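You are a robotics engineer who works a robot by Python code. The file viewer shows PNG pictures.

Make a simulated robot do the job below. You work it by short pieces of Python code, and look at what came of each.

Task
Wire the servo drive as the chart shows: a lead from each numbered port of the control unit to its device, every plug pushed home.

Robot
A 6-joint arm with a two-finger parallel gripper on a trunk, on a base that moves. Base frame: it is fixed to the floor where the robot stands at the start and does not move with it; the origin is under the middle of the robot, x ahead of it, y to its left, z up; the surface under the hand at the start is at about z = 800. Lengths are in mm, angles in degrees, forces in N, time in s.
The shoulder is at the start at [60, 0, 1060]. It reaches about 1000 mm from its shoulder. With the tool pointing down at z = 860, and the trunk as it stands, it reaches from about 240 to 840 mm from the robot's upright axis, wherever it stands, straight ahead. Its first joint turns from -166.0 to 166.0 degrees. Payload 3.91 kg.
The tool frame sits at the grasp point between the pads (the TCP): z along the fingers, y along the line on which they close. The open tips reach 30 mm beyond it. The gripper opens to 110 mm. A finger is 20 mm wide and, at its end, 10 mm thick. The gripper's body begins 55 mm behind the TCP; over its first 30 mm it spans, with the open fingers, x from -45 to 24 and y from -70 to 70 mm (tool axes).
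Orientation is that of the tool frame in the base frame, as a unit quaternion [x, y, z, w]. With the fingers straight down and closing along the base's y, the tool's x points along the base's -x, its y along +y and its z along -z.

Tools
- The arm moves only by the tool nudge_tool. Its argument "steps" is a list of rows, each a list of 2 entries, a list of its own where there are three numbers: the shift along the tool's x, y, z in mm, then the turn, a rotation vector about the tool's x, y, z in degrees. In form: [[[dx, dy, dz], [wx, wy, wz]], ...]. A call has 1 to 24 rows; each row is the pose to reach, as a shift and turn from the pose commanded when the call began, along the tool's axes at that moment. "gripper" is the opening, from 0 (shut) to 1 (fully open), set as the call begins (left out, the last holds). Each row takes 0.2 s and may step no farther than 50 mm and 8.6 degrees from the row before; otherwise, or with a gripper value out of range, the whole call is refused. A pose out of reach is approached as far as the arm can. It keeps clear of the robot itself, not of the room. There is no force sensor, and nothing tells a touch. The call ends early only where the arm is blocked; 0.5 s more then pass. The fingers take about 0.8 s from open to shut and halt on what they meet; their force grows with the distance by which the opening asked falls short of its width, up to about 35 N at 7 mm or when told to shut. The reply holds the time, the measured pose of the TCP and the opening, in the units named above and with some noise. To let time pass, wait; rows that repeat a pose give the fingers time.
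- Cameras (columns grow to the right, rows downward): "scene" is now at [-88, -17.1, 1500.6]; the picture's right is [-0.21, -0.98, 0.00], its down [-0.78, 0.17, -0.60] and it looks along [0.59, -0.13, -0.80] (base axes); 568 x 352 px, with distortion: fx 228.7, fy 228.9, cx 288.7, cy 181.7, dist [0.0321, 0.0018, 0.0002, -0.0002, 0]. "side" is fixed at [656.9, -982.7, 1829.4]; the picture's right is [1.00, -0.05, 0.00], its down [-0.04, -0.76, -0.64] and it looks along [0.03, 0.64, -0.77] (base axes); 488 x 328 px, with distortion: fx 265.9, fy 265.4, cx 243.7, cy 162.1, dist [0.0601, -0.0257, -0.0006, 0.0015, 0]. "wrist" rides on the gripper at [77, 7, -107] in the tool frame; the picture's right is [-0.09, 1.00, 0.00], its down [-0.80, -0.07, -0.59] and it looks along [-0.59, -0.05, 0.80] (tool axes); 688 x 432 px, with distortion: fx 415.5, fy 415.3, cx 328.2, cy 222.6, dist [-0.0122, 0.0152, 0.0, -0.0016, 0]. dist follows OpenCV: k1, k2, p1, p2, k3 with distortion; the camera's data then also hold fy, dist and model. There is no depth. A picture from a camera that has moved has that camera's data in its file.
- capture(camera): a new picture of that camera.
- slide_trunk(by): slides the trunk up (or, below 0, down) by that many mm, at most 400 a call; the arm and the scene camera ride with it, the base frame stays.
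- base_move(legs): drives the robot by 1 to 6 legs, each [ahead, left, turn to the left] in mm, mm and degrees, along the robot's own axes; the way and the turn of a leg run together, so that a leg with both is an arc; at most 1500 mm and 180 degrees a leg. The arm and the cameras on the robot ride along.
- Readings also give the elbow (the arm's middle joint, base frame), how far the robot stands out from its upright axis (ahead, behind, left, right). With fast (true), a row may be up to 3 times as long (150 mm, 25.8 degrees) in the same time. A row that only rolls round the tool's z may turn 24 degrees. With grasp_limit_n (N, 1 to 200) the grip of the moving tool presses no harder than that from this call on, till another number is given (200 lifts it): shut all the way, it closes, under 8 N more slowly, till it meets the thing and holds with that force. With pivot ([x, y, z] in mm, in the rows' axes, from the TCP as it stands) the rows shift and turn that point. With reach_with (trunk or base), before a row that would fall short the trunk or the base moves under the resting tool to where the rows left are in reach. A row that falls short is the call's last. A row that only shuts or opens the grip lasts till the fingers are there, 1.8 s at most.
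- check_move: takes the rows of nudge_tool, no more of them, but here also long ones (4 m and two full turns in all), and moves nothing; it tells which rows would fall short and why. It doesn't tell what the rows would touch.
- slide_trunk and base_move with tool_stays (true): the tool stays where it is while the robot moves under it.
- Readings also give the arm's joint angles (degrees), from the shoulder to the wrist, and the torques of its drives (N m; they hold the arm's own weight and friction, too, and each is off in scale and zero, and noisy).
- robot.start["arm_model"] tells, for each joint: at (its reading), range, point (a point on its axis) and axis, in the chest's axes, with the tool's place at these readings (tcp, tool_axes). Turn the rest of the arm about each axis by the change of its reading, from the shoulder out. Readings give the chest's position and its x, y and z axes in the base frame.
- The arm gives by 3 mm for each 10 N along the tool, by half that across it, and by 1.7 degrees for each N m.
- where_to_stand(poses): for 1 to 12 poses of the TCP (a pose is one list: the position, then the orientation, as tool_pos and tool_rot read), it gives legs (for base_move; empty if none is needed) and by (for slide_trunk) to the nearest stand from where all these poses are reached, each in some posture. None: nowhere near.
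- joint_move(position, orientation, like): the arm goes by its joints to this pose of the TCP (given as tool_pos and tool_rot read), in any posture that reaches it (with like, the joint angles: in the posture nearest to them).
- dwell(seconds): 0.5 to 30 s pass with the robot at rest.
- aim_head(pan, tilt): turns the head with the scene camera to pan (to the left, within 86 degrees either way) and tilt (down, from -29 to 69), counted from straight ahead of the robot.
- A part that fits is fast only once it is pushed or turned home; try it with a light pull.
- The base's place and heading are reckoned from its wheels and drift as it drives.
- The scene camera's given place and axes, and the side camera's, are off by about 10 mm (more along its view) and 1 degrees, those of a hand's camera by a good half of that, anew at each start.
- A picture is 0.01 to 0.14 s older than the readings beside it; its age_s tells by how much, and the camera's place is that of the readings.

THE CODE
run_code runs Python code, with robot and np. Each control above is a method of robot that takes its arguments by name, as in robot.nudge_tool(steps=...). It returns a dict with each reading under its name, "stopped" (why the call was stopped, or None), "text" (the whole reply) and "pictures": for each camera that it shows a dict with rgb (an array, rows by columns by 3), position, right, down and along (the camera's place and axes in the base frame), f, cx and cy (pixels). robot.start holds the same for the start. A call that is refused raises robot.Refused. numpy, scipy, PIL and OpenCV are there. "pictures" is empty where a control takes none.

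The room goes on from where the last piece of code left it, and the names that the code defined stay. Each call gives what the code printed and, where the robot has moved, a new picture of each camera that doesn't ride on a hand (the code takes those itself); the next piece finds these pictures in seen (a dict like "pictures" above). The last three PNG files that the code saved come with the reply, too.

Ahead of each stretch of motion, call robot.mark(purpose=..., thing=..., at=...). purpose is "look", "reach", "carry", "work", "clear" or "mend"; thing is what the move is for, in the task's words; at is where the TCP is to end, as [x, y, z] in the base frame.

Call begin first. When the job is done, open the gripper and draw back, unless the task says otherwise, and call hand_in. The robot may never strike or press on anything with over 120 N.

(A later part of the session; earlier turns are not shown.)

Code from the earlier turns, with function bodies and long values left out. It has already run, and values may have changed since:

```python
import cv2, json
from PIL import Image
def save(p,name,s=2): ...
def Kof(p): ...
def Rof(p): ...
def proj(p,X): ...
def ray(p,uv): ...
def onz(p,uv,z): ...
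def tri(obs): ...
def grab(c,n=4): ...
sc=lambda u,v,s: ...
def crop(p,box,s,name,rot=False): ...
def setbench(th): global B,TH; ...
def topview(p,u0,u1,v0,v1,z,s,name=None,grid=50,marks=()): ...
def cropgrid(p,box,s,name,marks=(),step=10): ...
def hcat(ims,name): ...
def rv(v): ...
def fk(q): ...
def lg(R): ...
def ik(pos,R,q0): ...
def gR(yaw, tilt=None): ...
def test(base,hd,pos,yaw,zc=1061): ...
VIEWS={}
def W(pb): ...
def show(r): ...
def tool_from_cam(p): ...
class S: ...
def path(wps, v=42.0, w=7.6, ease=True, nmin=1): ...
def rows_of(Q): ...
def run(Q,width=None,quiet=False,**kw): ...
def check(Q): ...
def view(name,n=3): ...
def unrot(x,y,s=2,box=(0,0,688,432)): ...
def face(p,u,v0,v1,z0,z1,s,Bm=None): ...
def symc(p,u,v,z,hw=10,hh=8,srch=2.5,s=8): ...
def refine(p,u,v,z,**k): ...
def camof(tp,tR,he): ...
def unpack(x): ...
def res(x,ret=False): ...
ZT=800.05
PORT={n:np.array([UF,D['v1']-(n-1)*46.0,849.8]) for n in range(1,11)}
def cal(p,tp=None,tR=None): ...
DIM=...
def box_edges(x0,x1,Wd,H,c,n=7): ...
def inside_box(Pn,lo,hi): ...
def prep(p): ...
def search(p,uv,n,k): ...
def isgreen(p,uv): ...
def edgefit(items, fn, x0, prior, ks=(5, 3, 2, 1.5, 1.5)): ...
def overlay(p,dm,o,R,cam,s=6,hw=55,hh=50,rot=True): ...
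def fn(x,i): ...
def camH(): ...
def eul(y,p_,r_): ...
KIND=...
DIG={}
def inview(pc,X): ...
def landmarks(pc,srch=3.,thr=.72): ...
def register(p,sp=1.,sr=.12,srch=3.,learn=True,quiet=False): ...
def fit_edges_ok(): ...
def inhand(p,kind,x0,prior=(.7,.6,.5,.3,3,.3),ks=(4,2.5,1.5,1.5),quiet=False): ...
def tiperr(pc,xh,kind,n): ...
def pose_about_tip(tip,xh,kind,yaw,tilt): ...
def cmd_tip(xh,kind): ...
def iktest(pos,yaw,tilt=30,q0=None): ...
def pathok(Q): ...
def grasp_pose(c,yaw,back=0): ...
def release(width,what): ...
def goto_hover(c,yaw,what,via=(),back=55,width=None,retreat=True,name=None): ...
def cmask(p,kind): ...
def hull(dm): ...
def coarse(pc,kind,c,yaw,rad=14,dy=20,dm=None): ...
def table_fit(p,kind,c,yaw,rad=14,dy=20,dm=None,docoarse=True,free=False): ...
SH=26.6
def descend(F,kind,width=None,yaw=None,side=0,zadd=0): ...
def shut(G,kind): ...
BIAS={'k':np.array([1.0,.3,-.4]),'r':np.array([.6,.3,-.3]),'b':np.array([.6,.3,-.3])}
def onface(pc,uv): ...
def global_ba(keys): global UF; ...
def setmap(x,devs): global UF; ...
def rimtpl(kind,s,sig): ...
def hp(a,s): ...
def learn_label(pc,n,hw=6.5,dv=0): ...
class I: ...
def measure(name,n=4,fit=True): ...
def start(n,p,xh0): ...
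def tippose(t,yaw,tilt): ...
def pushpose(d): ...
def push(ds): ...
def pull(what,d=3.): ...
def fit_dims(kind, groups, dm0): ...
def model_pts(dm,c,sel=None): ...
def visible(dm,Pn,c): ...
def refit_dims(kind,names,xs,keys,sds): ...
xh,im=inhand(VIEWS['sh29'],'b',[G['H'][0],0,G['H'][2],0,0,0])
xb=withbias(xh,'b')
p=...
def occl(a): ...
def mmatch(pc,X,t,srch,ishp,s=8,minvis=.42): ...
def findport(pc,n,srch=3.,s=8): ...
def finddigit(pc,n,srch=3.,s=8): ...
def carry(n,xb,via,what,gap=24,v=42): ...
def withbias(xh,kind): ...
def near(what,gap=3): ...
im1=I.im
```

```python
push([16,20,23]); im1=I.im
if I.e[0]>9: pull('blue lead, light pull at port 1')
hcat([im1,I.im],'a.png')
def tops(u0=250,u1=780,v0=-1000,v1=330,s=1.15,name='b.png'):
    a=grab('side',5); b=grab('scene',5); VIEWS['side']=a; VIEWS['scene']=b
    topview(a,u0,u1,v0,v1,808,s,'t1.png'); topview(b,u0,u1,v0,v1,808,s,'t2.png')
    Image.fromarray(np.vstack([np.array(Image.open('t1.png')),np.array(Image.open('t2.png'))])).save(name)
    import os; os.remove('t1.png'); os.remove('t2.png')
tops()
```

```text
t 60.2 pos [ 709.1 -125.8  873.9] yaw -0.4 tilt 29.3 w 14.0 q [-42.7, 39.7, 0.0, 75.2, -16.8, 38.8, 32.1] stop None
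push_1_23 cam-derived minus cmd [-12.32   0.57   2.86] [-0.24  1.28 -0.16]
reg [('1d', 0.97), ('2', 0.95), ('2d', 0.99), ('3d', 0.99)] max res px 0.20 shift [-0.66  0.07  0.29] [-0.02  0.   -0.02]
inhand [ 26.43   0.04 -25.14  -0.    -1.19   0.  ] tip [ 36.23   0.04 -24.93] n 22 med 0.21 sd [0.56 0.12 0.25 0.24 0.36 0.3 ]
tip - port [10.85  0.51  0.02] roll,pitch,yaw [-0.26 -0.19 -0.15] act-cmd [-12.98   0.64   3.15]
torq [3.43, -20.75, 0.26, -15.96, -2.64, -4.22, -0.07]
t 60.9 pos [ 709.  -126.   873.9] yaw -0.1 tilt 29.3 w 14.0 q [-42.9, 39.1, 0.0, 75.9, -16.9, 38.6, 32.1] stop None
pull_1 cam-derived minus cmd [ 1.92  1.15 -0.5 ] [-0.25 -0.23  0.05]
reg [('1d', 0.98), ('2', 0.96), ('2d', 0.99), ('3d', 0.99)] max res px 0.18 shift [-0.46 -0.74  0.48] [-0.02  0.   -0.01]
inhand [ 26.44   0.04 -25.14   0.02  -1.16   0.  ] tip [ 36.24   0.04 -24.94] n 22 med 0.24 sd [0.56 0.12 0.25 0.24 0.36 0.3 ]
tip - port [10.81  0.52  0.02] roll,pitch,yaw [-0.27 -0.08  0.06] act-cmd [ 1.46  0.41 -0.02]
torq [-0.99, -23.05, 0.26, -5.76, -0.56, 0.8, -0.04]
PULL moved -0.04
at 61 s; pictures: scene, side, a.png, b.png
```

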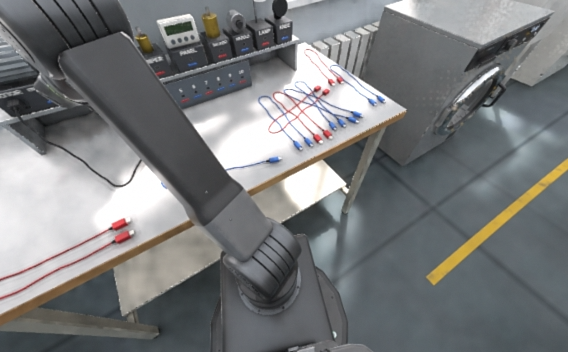

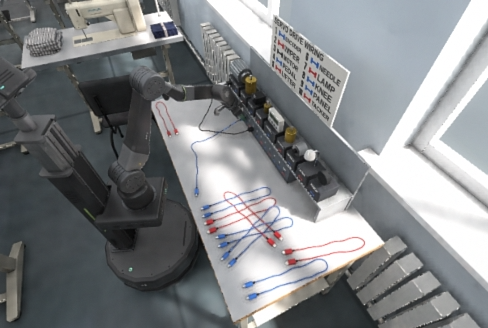

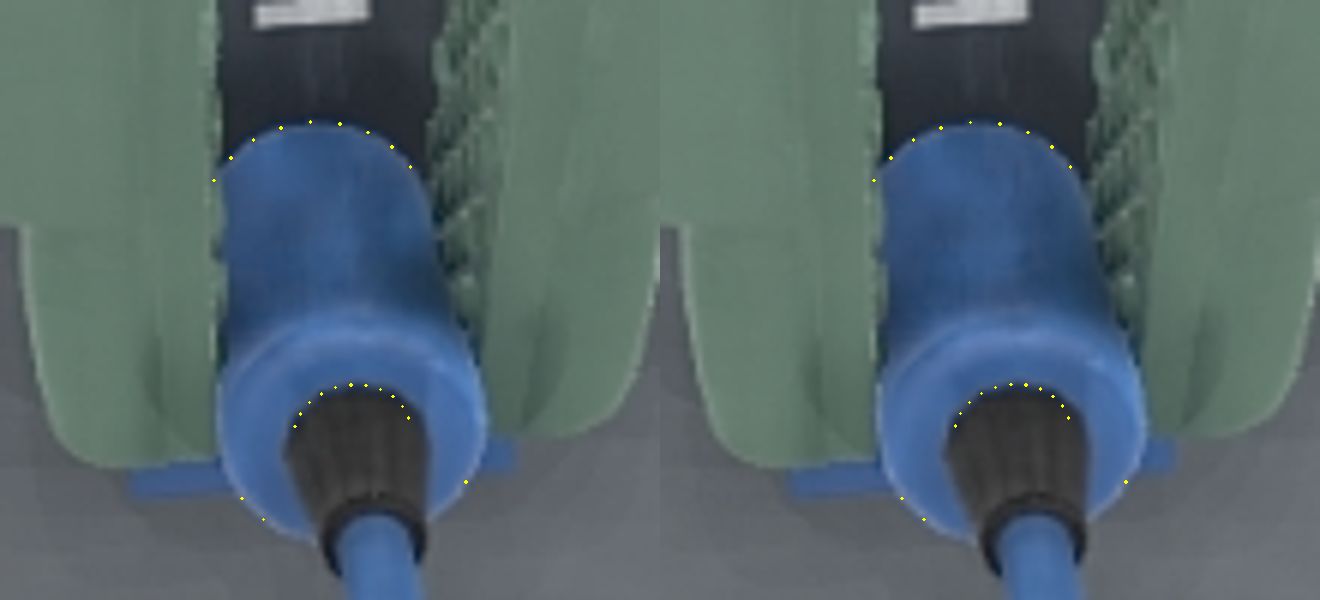

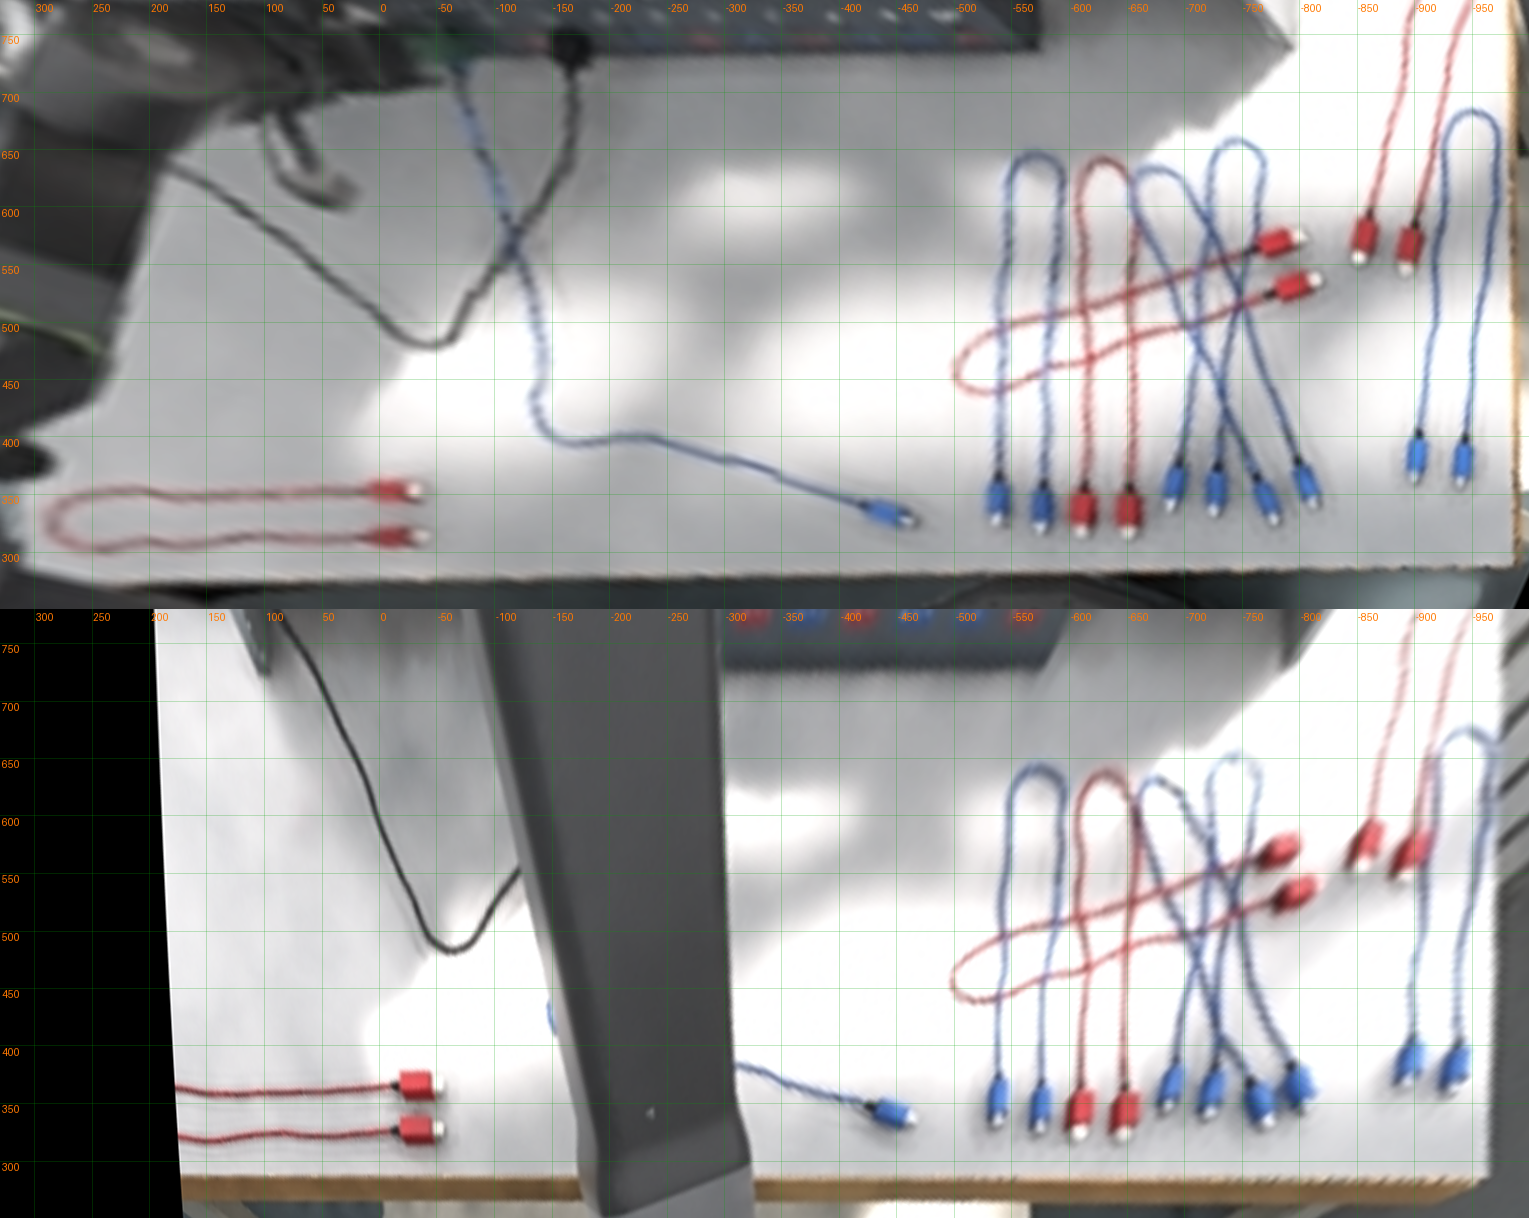

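```python
BIAS={'k':np.array([1.0,0,-.4]),'r':np.array([.5,0,-.3]),'b':np.array([.3,0,-.35])}
def descend(F,kind,width=None,yaw=None,side=0,zadd=0):
    x=F['x']; dm=DIM[kind]; yaw=x[3] if yaw is None else yaw; f=rv([0,0,np.radians(yaw)])[:,0]; l=rv([0,0,np.radians(yaw)])[:,1]
    zt=ZT+.5*(x[2]-dm['H']/2-ZT)
    g=np.array([x[0],x[1],zt+32.3+zadd])+f*(dm['L']/2-SH)+l*side-F['off']; z=gR(yaw)[:,2]
    Q=path([(*(g-z*26),yaw,30),(*g,yaw,30)],v=20,w=6)
    if not pathok(Q): raise RuntimeError('path')
    run(Q,width=width); p=view('op%d'%len(VIEWS),3); G=table_fit(p,kind,x,x[3],rad=3.5,dy=5); print('in hand (open)',np.round(G['H'],2)); return G
def grip(F,kind,**k):
    G=descend(F,kind,**k); H=G['H']
    if not(24.6<H[0]<29.5 and abs(H[1])<5 and G['pc']['tp'][2]<836): G['im'].save('a.png'); raise RuntimeError('check grasp')
    xh,im=shut(G,kind); hcat([F['im'].resize((440,400)),G['im'].resize((440,400)),im.resize((440,400))],'a.png'); return xh
release(24,'blue plug in port 1')
p=goto_hover((339,-445),-109,'second plug of the blue lead',via=[(600,-190,945,-25,30),(410,-370,915,-90,30)],width=28,name='b2_hov')
F=table_fit(p,'b',(339,-445),-109); xh=grip(F,'b')
```

```text
rows 18 end q [-24.  12. 118. -31.  65. 128.] margin [119.  81.  34. 129.  49.  44.] minJ5 40 OK
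t 66.3 pos [ 353.7 -406.3  879.8] yaw -108.8 tilt 29.9 w 27.9 q [-24.2, 12.0, 0.0, 117.6, -30.6, 65.6, 128.1] stop None
b2_hov cam-derived minus cmd [0.72 0.76 0.09] [ 0.04 -0.03  0.34]
plug centre [ 336.7  -442.64  807.2  -109.97    0.52    0.  ] n 49 med 0.14 sd [0.26 0.59 0.45 0.26 0.32 0.01]
rows 4 end q [-19.  18. 123. -36.  55. 132.] margin [141.  97.  29. 128.  51.  40.] minJ5 55 OK
t 67.6 pos [ 341.3 -431.8  832.1] yaw -109.8 tilt 29.8 w 27.9 q [-18.7, 17.4, 0.0, 122.9, -35.6, 54.9, 131.7] stop None
op38 cam-derived minus cmd [-0.88 -0.08  0.98] [0.11 0.07 0.22]
plug centre [ 335.66 -442.76  807.81 -110.04    0.58    0.  ] n 47 med 0.18 sd [0.24 0.54 0.3  0.22 0.28 0.01]
in hand (open) [ 25.77   0.21 -25.2   -0.29   0.5    0.11]
t 68.3 pos [ 341.6 -431.8  831.7] yaw -109.8 tilt 29.8 w 14.3 q [-18.7, 17.5, 0.0, 122.9, -35.6, 54.9, 131.8] stop None
sh39 cam-derived minus cmd [-0.58 -0.1   0.6 ] [0.11 0.09 0.22]
inhand [ 26.28  -0.04 -24.94   0.01   0.32   0.  ] tip [ 36.08  -0.03 -24.99] n 22 med 0.22 sd [0.57 0.11 0.25 0.23 0.35 0.3 ]
at 68 s; pictures: scene, side, a.png
```

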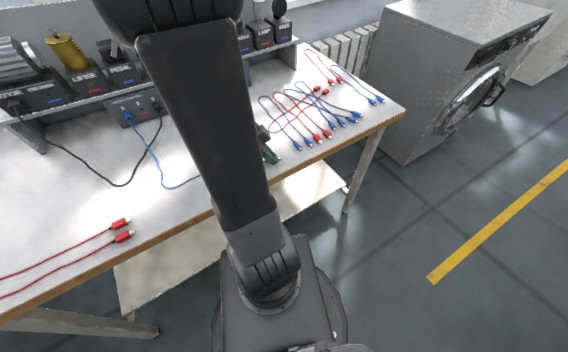

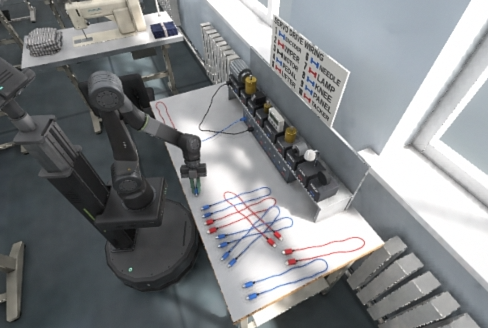

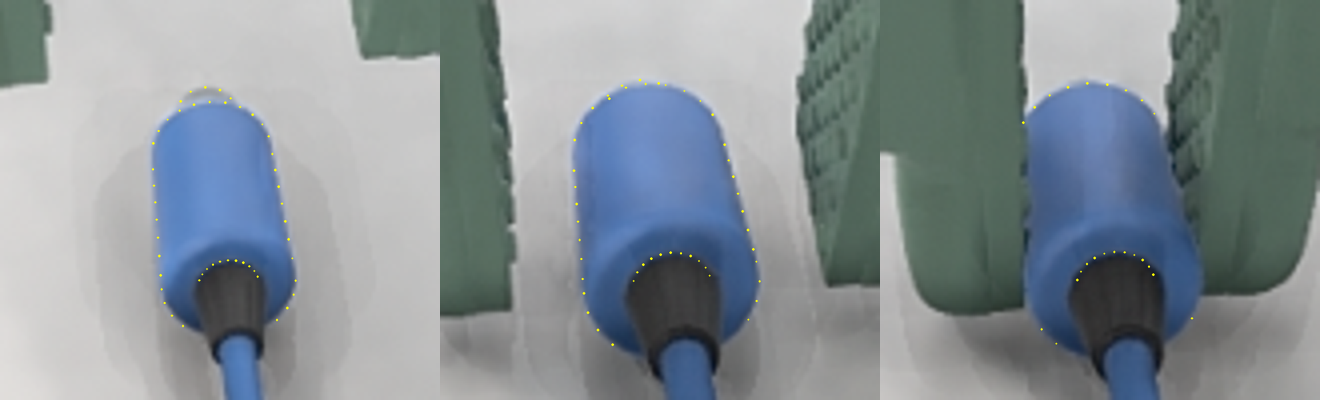

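```python
def auto_start(n,p,xh,what):
    start(n,p,xh)
    if len(I.p['obs'])<2: I.im.save('a.png'); crop(p,(0,0,688,432),2,'b.png',True); raise RuntimeError('few landmarks')
    im0=I.im; near(what,gap=4.5); im1=I.im
    hcat([im0,im1],'a.png'); crop(p,(0,0,688,432),2,'b.png',True)
    if np.abs(I.e[1:]).max()<2.2 and len(I.p['obs'])>=1:
        push([-2.5,1,5,11]); hcat([im0.resize((495,450)),im1.resize((495,450)),I.im.resize((495,450))],'a.png')
    else: raise RuntimeError('off line')
xb=withbias(xh,'b')
p=carry('ENCODER',xb,[(365,-428,878,-104,30),(510,-330,965,-66,30),(605,-130,1005,-25,30)],'blue lead, second plug to ENCODER')
auto_start('ENCODER',p,xh,'blue lead, push plug home in ENCODER')
```

```text
rows 18 end q [-56.  36.  64. -20.  57.  42.] margin [105.  82.  31. 129.  50.  44.] minJ5 57 OK
t 73.1 pos [674.    1.8 984. ] yaw -0.0 tilt 29.9 w 14.3 q [-56.2, 35.4, 0.0, 64.0, -19.7, 56.9, 42.0] stop None
pre_ENCODER cam-derived minus cmd [ 0.53 -0.62  0.28] [-0.09  0.12  0.14]
reg [('1d', 0.98), ('2', 0.92), ('2d', 0.98), ('MOTORd', 0.99), ('LIFTER', 0.93), ('ENCODER', 0.84)] max res px 0.35 shift [-1.77  0.45 -0.15] [ 0.06  0.15 -0.09]
inhand [ 26.67  -0.05 -24.77  -0.02  -0.74   0.  ] tip [ 36.47  -0.05 -24.64] n 22 med 0.27 sd [0.56 0.11 0.25 0.23 0.37 0.3 ]
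tip - port [-24.96   0.83   0.3 ] roll,pitch,yaw [-0.03 -0.47  0.05] act-cmd [-1.24 -0.17  0.12]
t 74.1 pos [694.2   0.3 983.5] yaw 0.1 tilt 29.4 w 14.3 q [-54.9, 37.9, 0.0, 59.7, -18.2, 58.4, 39.7] stop None
near_ENCODER cam-derived minus cmd [ 0.85  0.48 -0.91] [0.25 0.06 0.19]
reg [('MOTORd', 0.98), ('LIFTER', 0.9)] max res px 0.09 shift [-2.26 -0.92  0.34] [-0.03  0.   -0.03]
inhand [ 26.45   0.04 -24.62  -0.05  -0.96   0.  ] tip [ 36.25   0.03 -24.46] n 22 med 0.22 sd [0.56 0.11 0.25 0.23 0.37 0.3 ]
tip - port [-4.58 -0.08 -0.56] roll,pitch,yaw [ 0.22 -0.21  0.12] act-cmd [-1.41 -0.43 -0.57]
torq [0.5, -22.69, 0.18, -9.33, -1.35, -0.47, -0.01]
tip - port [-4.8   0.01 -0.38] roll,pitch,yaw [ 0.22 -0.43  0.12] act-cmd [-1.41 -0.43 -0.57]
t 75.5 pos [706.6   1.5 985.2] yaw 0.0 tilt 29.0 w 14.3 q [-54.3, 39.7, 0.0, 56.6, -17.7, 59.9, 38.4] stop None
push_ENCODER_11 cam-derived minus cmd [-5.2  -0.14  1.06] [-0.12  0.71  0.17]
reg [('1d', 0.98), ('MOTORd', 0.98), ('LIFTER', 0.91)] max res px 0.41 shift [-0.68 -0.1   0.01] [ 0.07  0.13 -0.08]
inhand [ 26.16   0.04 -24.59  -0.08  -0.72   0.  ] tip [ 35.96   0.03 -24.47] n 22 med 0.16 sd [0.55 0.11 0.25 0.23 0.35 0.3 ]
tip - port [6.18 0.22 0.18] roll,pitch,yaw [-0.05  0.06  0.05] act-cmd [-5.88 -0.24  1.07]
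torq [2.26, -21.79, 0.21, -12.04, -2.14, -2.07, -0.03]
at 76 s; pictures: scene, side, b.png, a.png
```

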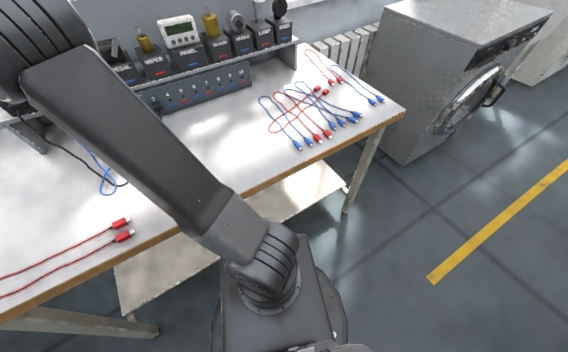

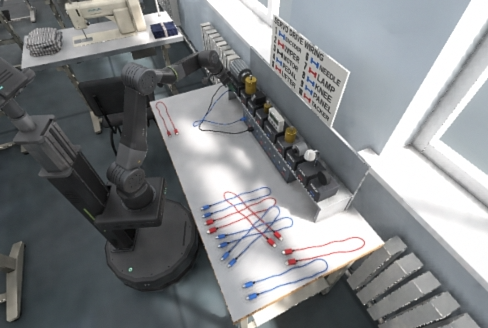

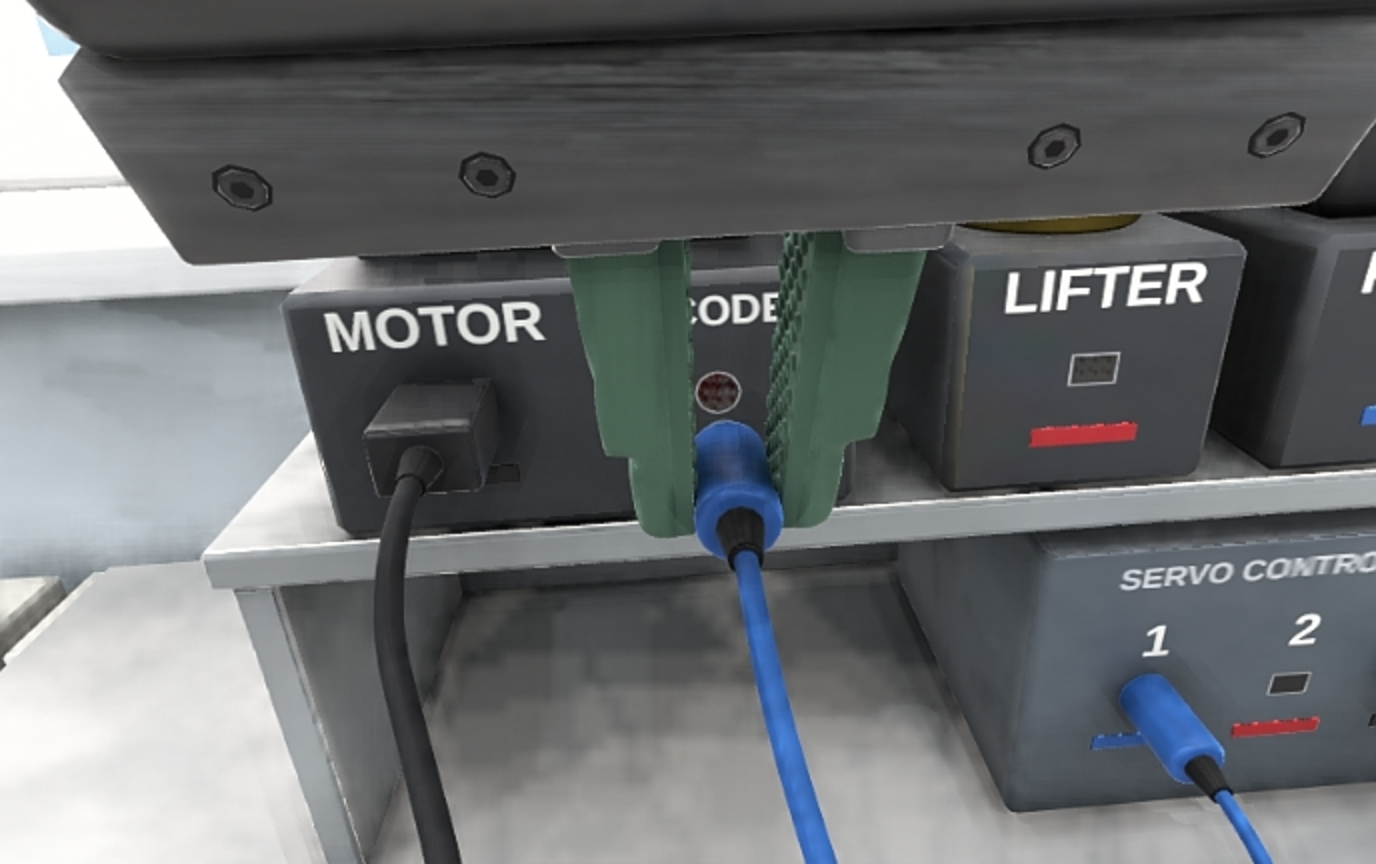

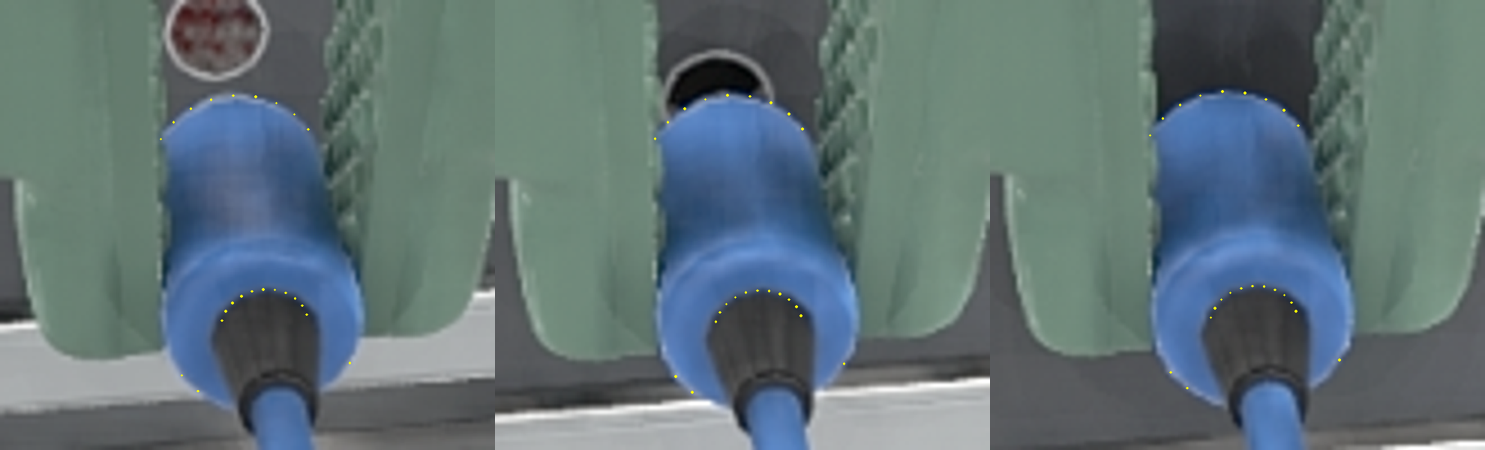

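```python
def finish(what):
    if I.e[0]<3: raise RuntimeError('not entered')
    push([16,20,23]); im1=I.im
    if I.e[0]<9.3: I.im.save('a.png'); raise RuntimeError('not home')
    d=pull(what); hcat([im1,I.im],'a.png')
    if d<-.7: raise RuntimeError('came out')
finish('blue lead, light pull at ENCODER'); tops()
```

```text
t 76.3 pos [710.2   1.2 985.6] yaw -0.4 tilt 28.9 w 14.3 q [-54.0, 40.7, 0.0, 54.9, -17.5, 60.9, 38.1] stop None
push_ENCODER_23 cam-derived minus cmd [-11.89   0.52   2.76] [-0.3   1.79 -0.25]
reg [('1d', 0.98), ('MOTORd', 0.98), ('LIFTER', 0.9)] max res px 0.35 shift [-1.23 -0.65 -0.09] [ 0.1   0.08 -0.06]
inhand [ 26.19  -0.02 -24.58  -0.06  -1.3    0.  ] tip [ 35.98  -0.03 -24.36] n 22 med 0.10 sd [0.55 0.11 0.25 0.23 0.35 0.3 ]
tip - port [10.5   0.22 -0.07] roll,pitch,yaw [-0.21  0.19 -0.35] act-cmd [-13.12  -0.13   2.67]
torq [6.34, -20.8, 0.2, -17.03, -3.84, -5.8, -0.09]
t 77.2 pos [710.    0.9 985.5] yaw -0.1 tilt 29.0 w 14.3 q [-54.2, 39.8, 0.0, 56.2, -17.6, 60.1, 38.2] stop None
pull_ENCODER cam-derived minus cmd [ 2.47  0.78 -0.18] [0.05 0.06 0.23]
reg [('1d', 0.98), ('MOTORd', 0.98), ('LIFTER', 0.9)] max res px 0.34 shift [-1.01 -1.22 -0.24] [ 0.01  0.12 -0.08]
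inhand [ 26.2    0.01 -24.6   -0.04  -1.45   0.  ] tip [ 36.     0.01 -24.36] n 22 med 0.13 sd [0.55 0.11 0.25 0.23 0.36 0.3 ]
tip - port [10.32  0.14  0.  ] roll,pitch,yaw [0.07 0.13 0.11] act-cmd [ 1.46 -0.44 -0.42]
torq [-0.62, -25.46, 0.31, -9.17, -1.21, -0.07, -0.07]
PULL moved -0.18
at 77 s; pictures: scene, side, a.png, b.png
```

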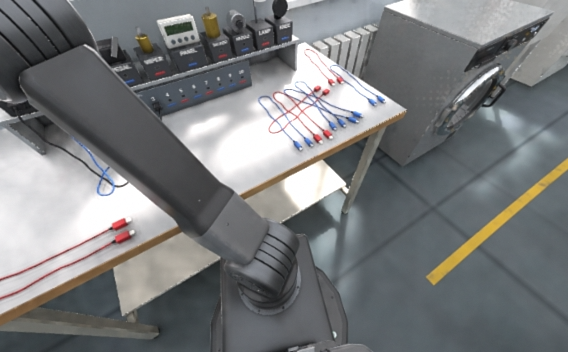

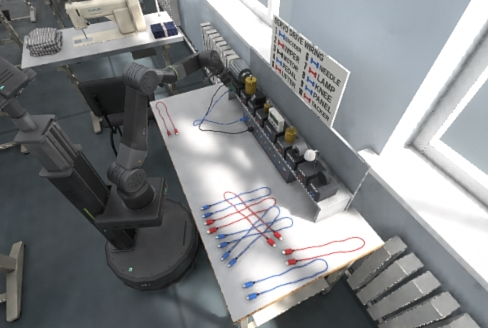

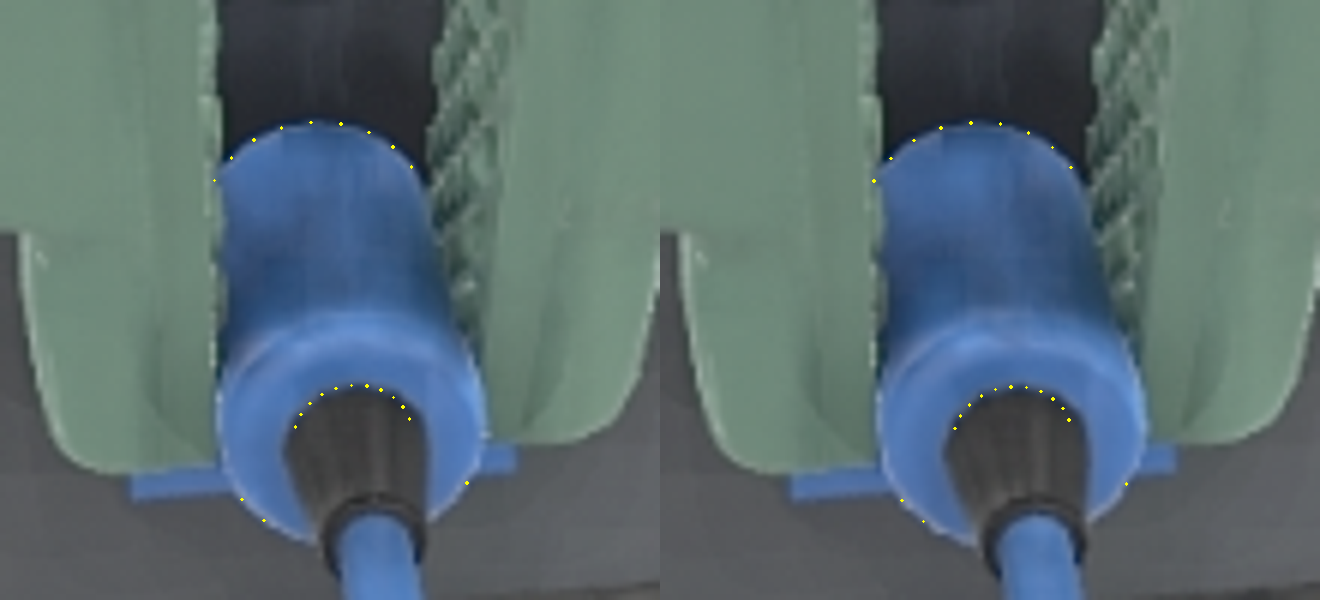

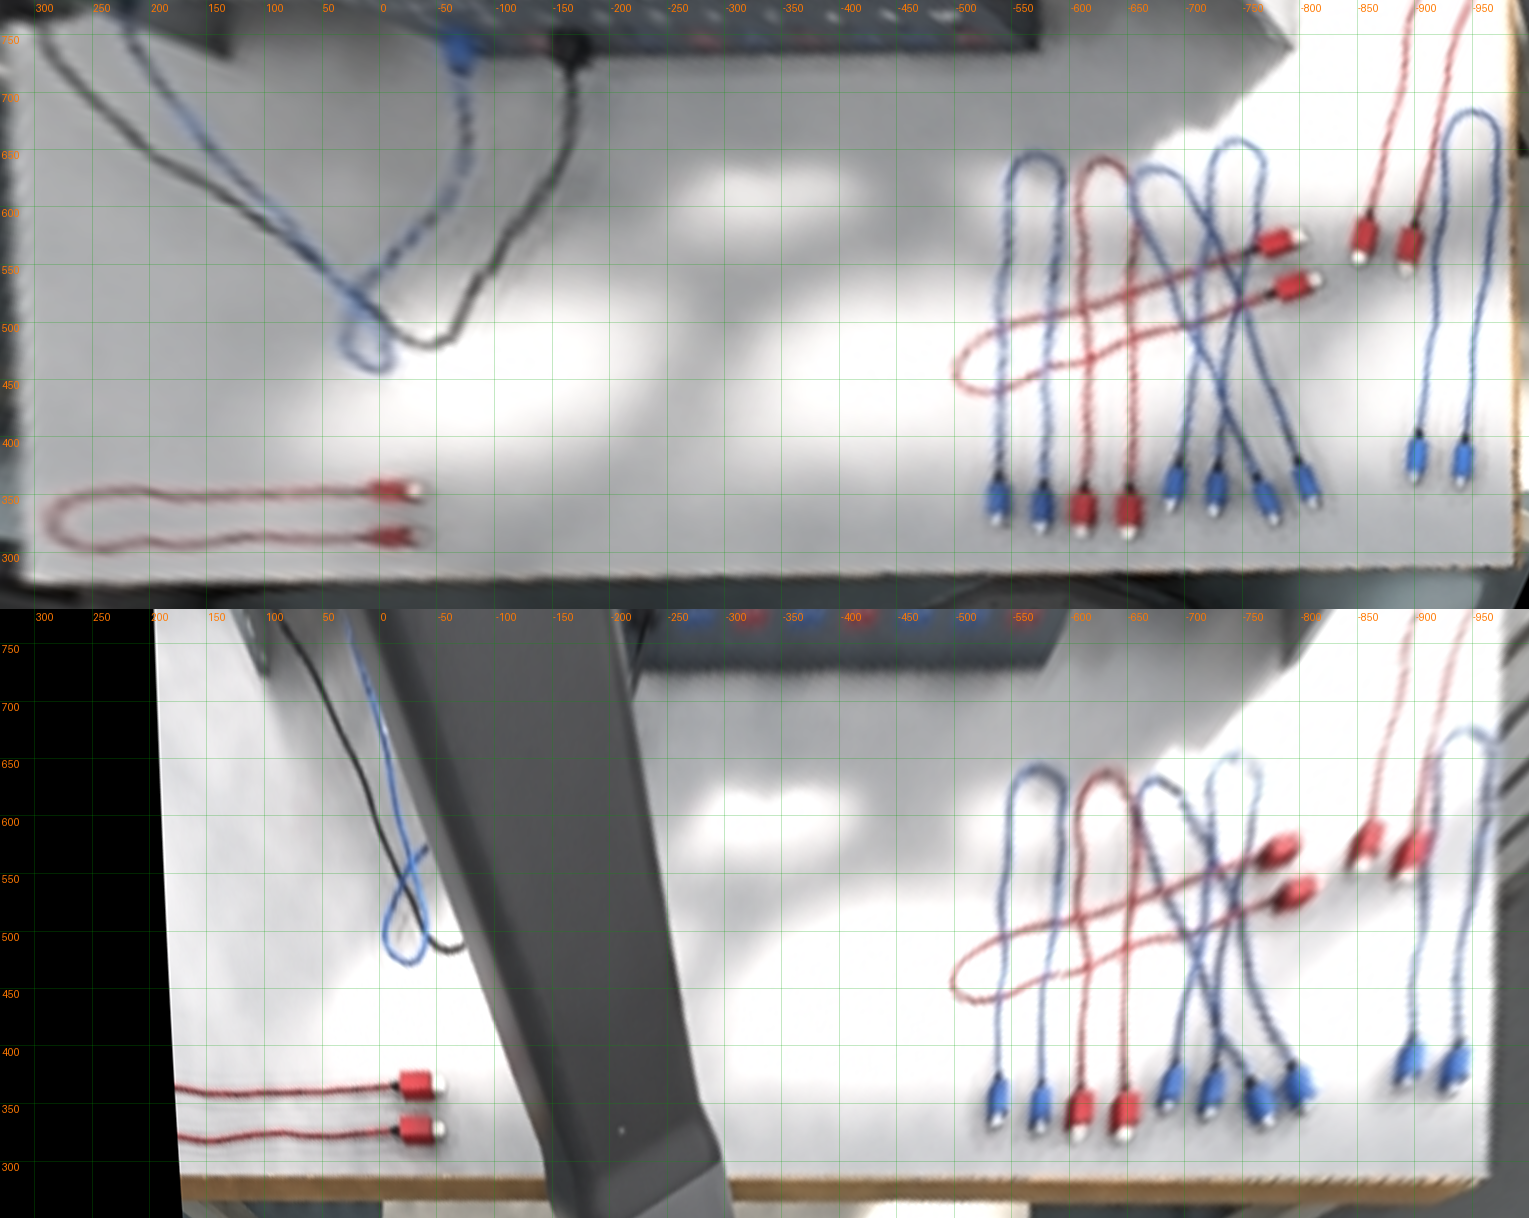

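```python
def rodsim(Hs,L,F,l=285):
    L=np.array(L,float);F=np.array(F,float); out=[]; Hs=np.array(Hs,float)
    pts=np.concatenate([np.linspace(a,b,25) for a,b in zip(Hs[:-1],Hs[1:])]); lf=np.linalg.norm(F-L); mn=999
    for h in pts:
        r=np.sqrt(max(l**2-(h[2]-830)**2,1)); d=h[:2]-L; n=np.linalg.norm(d)
        if n>r: L=L+d/n*(n-r)
        d=F-L; F=L+d/np.linalg.norm(d)*lf; mn=min(mn,F[0])
    d=F-L; return 'L',np.round(L),'F',np.round(F),'yaw',round(np.degrees(np.arctan2(d[1],d[0]))),'min u',round(mn)
for v1 in (-150,-250,-330,-400):
    print(v1,rodsim([(320,-5,830),(320,v1,860),(430,v1-20,890),(560,-330,900),(690,-311,875)],(338,272),(358,-22)))
```

```text
-150 ('L', array([ 469., -137.]), 'F', array([ 373., -416.]), 'yaw', -109, 'min u', 358)
-250 ('L', array([ 452., -160.]), 'F', array([ 415., -452.]), 'yaw', -97, 'min u', 358)
-330 ('L', array([ 439., -184.]), 'F', array([ 444., -478.]), 'yaw', -89, 'min u', 358)
-400 ('L', array([ 427., -210.]), 'F', array([ 469., -502.]), 'yaw', -82, 'min u', 358)
at 77 s; pictures: none, as the robot has not moved
```

```python
release(24,'blue plug in ENCODER')
p=goto_hover((320,-24),-90,'first plug of a red lead',via=[(590,5,1040,-22,30),(380,25,940,-75,30)],name='r1_hov')
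crop(p,(0,0,688,432),2,'b.png',True)
F=table_fit(p,'r',(320,-24),-90); F['im'].save('a.png')
```

```text
rows 15 end q [-87.  28.  92. -12.  87. 159.] margin [ 77.  80.  55. 134.  24.  13.] minJ5 61 OK
t 81.9 pos [320.1  17.6 880.4] yaw -89.9 tilt 30.0 w 24.0 q [-87.2, 28.4, 0.0, 92.0, -11.8, 87.3, 159.1] stop None
r1_hov cam-derived minus cmd [-0.03  1.38 -0.14] [0.07 0.12 0.05]
plug centre [321.96 -16.62 806.61 -89.29   0.62   0.07] n 81 med 0.13 sd [0.05 0.58 0.43 0.2  0.27 0.44]
at 82 s; pictures: scene, side, b.png, a.png
```

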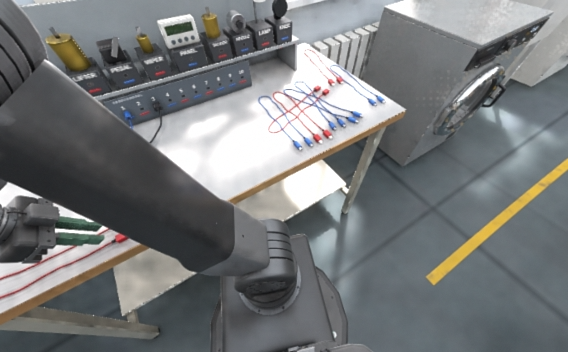

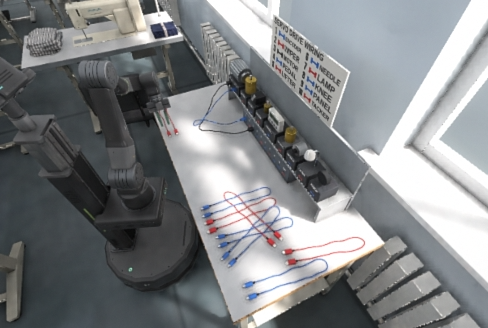

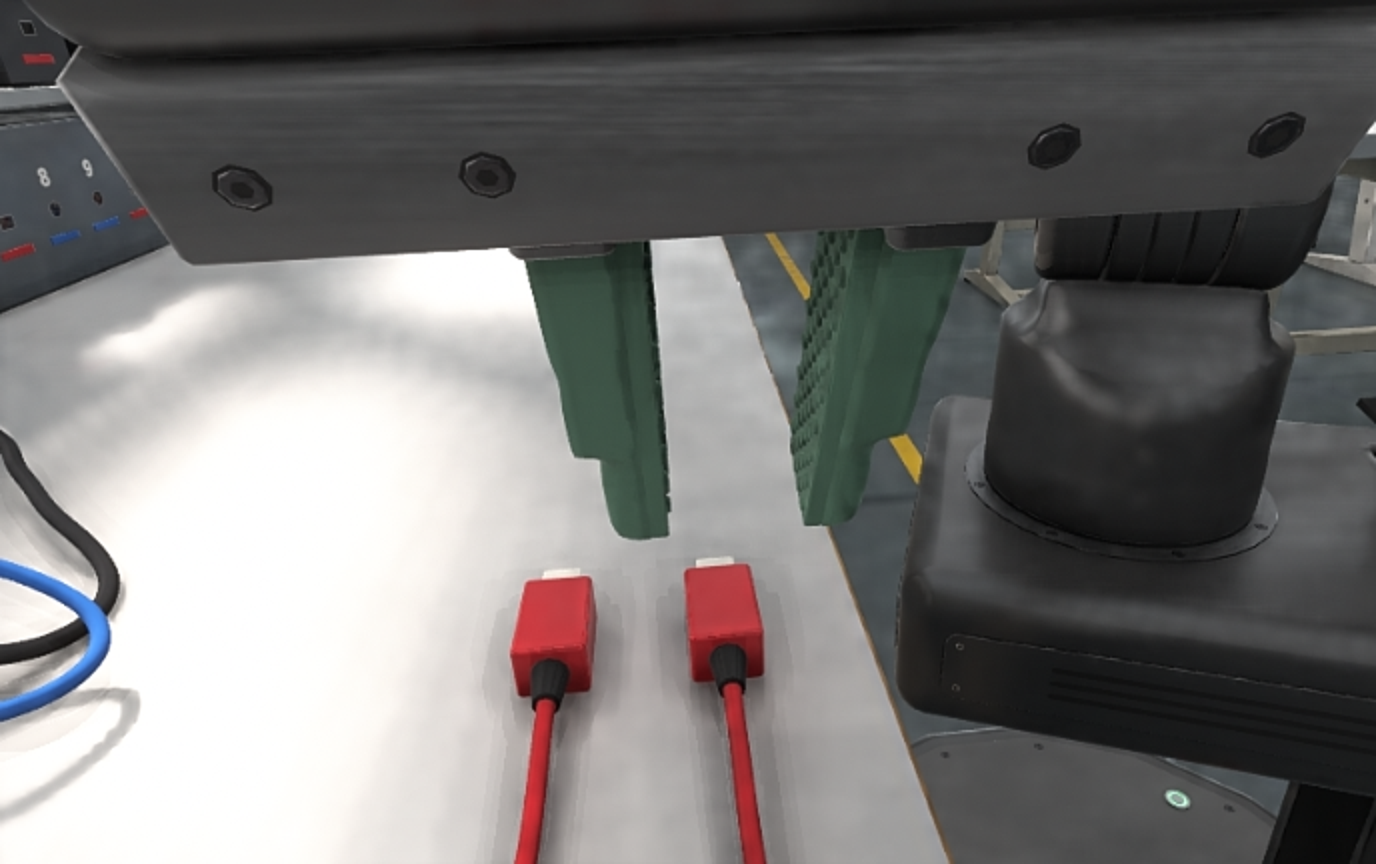

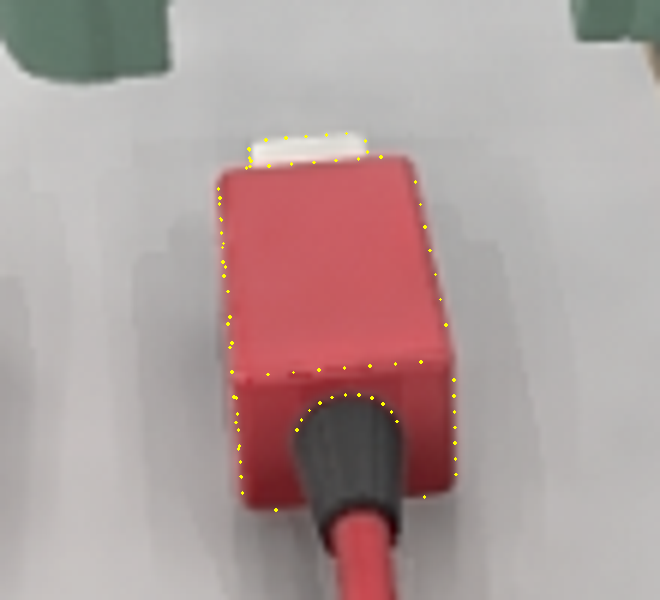

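```python
G=descend(F,'r',zadd=-.1); opn=[k for k in VIEWS if k.startswith('op')][-1]
DIM['r']['nocrease']=True
dmr,ims=refit_dims('r',['r1_hov',opn],[F['x'],G['x']],['L','W','H','rc','Ht','Wt'],[.4,.3,.4,.5,.5,.3]); DIM['r']=dmr
G=table_fit(VIEWS[opn],'r',G['x'],G['x'][3],docoarse=False); print(G['H'])
assert 24.6<G['H'][0]<29.5 and abs(G['H'][1])<3.5
xh,im=shut(G,'r'); hcat(ims+[im.resize((440,400))],'a.png')
```

```text
rows 4 end q [-86.  31.  98. -13.  78. 160.] margin [ 77.  87.  54. 151.  30.  12.] minJ5 78 OK
t 83.1 pos [322.   -4.9 832.8] yaw -89.5 tilt 30.0 w 24.0 q [-85.8, 30.6, 0.0, 98.5, -12.9, 78.5, 159.4] stop None
op46 cam-derived minus cmd [ 0.77 -0.58  0.  ] [-0.05  0.12 -0.07]
plug centre [323.08 -16.84 806.47 -89.35   0.37  -0.34] n 76 med 0.16 sd [0.05 0.57 0.3  0.2  0.21 0.39]
in hand (open) [ 24.84   0.42 -26.14   0.01   0.43  -0.22]
{'L': np.float64(27.18), 'W': np.float64(16.3), 'H': np.float64(12.85), 'rc': np.float64(4.02), 'Ht': np.float64(4.65), 'Wt': np.float64(9.92)} [0.274 0.09  0.203 0.084 0.289 0.184] 0.1580064667814556 [[321.939 -16.582   0.144 -89.296]
 [323.026 -17.443  -0.449 -89.231]]
plug centre [323.05 -17.08 806.19 -89.3    0.35  -0.23] n 54 med 0.20 sd [0.05 0.62 0.33 0.22 0.25 0.42]
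[ 24.967   0.392 -26.417   0.062   0.398  -0.116]
t 83.9 pos [321.7  -4.6 832.3] yaw -89.5 tilt 30.0 w 16.0 q [-85.9, 30.7, 0.0, 98.6, -12.9, 78.4, 159.5] stop None
sh47 cam-derived minus cmd [-0.57 -0.1  -0.82] [-0.09  0.14 -0.08]
inhand [ 25.36   0.08 -25.88  -0.01   0.5    0.02] tip [ 35.06   0.08 -25.97] n 28 med 0.24 sd [0.53 0.16 0.26 0.28 0.24 0.29]
at 84 s; pictures: scene, side, a.png
```

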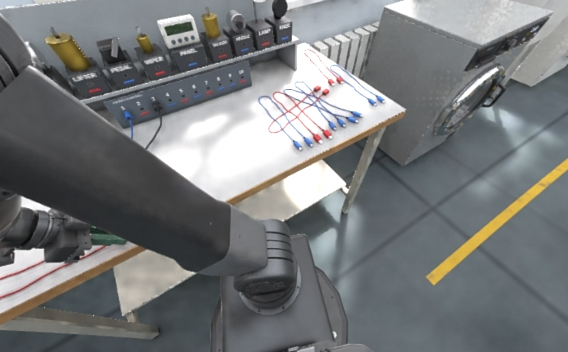

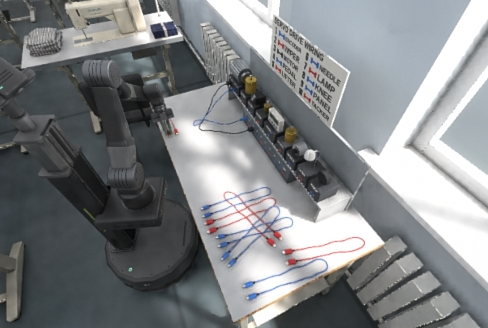

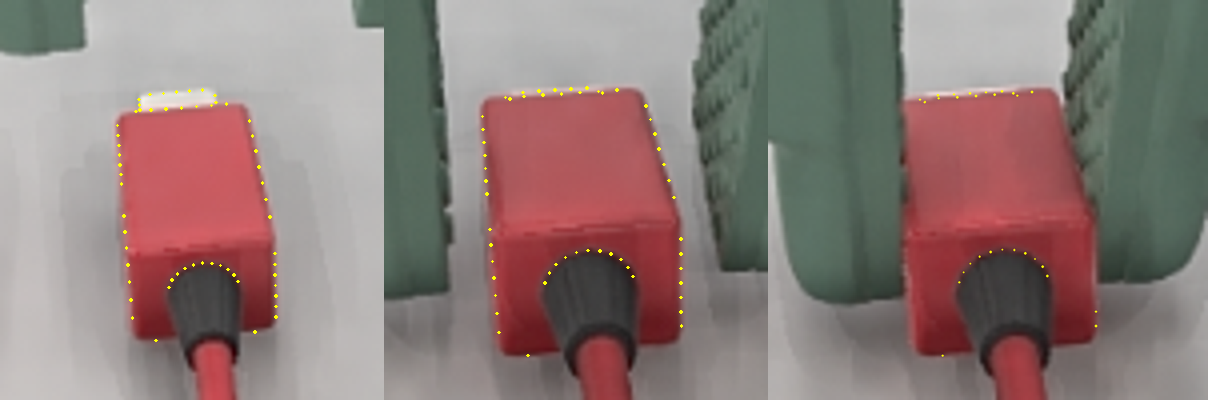

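```python
_mp2=model_pts
def model_pts(dm,c,sel=None):
    if sel is None and dm.get('held') and dm['t']=='box' and 'rc' in dm: sel=[e for e in _mp2(dm,c)[3] if e[0]!=1]
    return _mp2(dm,c,sel)
xh,im=inhand(VIEWS['sh47'],'r',[G['H'][0],0,G['H'][2],0,0,0]); xb=withbias(xh,'r')
p=carry(5,xb,[(322,-50,856,-90,30),(335,-185,868,-88,30),(440,-250,895,-66,30),(565,-300,905,-28,30)],'red lead, first plug to port 5')
auto_start(5,p,xh,'red lead, push plug home in port 5')
```

```text
inhand [ 25.57   0.08 -25.78   0.02  -0.01  -0.02] tip [ 35.27   0.08 -25.78] n 21 med 0.15 sd [0.55 0.16 0.26 0.29 0.31 0.29]
rows 19 end q [-24.  33.  84.  -2.  33.   4.] margin [ 79.  85.  35. 126.  36.  13.] minJ5 31 OK
t 88.8 pos [ 675.  -309.4  876.2] yaw -0.3 tilt 29.8 w 16.0 q [-24.2, 33.1, 0.0, 83.6, -2.8, 33.5, 4.8] stop None
pre_5 cam-derived minus cmd [0.73 0.05 1.12] [-0.07  0.13 -0.25]
reg [('2', 0.95), ('2d', 0.99), ('3d', 0.99), ('4', 0.93), ('4d', 0.99), ('5', 0.94), ('5d', 0.99), ('6', 0.93), ('7', 0.94), ('8', 0.91)] max res px 0.23 shift [-0.71  0.14 -0.34] [-0.03  0.02 -0.01]
inhand [ 25.33   0.04 -25.93   0.     0.15  -0.05] tip [ 35.03   0.04 -25.96] n 21 med 0.17 sd [0.56 0.17 0.27 0.29 0.31 0.29]
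tip - port [-24.28   0.95   0.51] roll,pitch,yaw [-0.1   0.3  -0.26] act-cmd [0.02 0.19 0.79]
t 89.7 pos [ 695.5 -309.7  874.5] yaw 0.3 tilt 30.2 w 16.0 q [-23.8, 35.3, 0.0, 80.1, -1.8, 34.3, 3.2] stop None
near_5 cam-derived minus cmd [ 0.97 -0.77  0.48] [-0.06  0.07 -0.04]
reg [('2', 0.95), ('2d', 1.0), ('3d', 0.98), ('4', 0.95), ('4d', 0.99), ('5d', 0.99), ('6', 0.93), ('6d', 0.99), ('7', 0.94), ('7d', 0.99), ('8', 0.91), ('8d', 1.0)] max res px 0.25 shift [-0.27  0.67 -0.63] [0.05 0.03 0.01]
inhand [ 25.67   0.   -25.33  -0.02  -1.39  -0.08] tip [ 35.36  -0.   -25.1 ] n 21 med 0.23 sd [0.56 0.17 0.27 0.29 0.33 0.29]
tip - port [-3.81 -0.11 -0.9 ] roll,pitch,yaw [-0.01 -0.05  0.24] act-cmd [ 0.69 -0.1  -0.15]
torq [-0.65, -22.05, 0.31, -7.78, -1.01, -0.63, 0.0]
tip - port [-3.48 -0.15 -0.04] roll,pitch,yaw [-0.01 -1.6   0.24] act-cmd [ 0.69 -0.1  -0.15]
t 90.8 pos [ 705.6 -311.1  876. ] yaw 0.2 tilt 28.5 w 16.0 q [-23.7, 36.9, 0.0, 76.6, -1.2, 37.9, 2.8] stop None
push_5_11 cam-derived minus cmd [-2.7  -0.46  3.36] [0.26 0.71 0.03]
reg [('2', 0.95), ('3d', 0.98), ('4', 0.91), ('4d', 0.98), ('5d', 0.98), ('6', 0.91), ('6d', 0.98), ('7', 0.93), ('7d', 0.99)] max res px 0.28 shift [-1.53  0.17 -1.36] [-0.05  0.02 -0.04]
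inhand [ 25.36  -0.05 -25.56  -0.03  -0.58  -0.13] tip [ 35.06  -0.05 -25.47] n 21 med 0.15 sd [0.56 0.17 0.27 0.29 0.31 0.29]
tip - port [5.78 0.11 0.79] roll,pitch,yaw [ 0.22 -0.09  0.26] act-cmd [-4.24 -0.29  2.  ]
torq [-0.94, -20.82, 0.17, -11.81, -1.21, -2.29, -0.02]
at 91 s; pictures: scene, side, b.png, a.png
```

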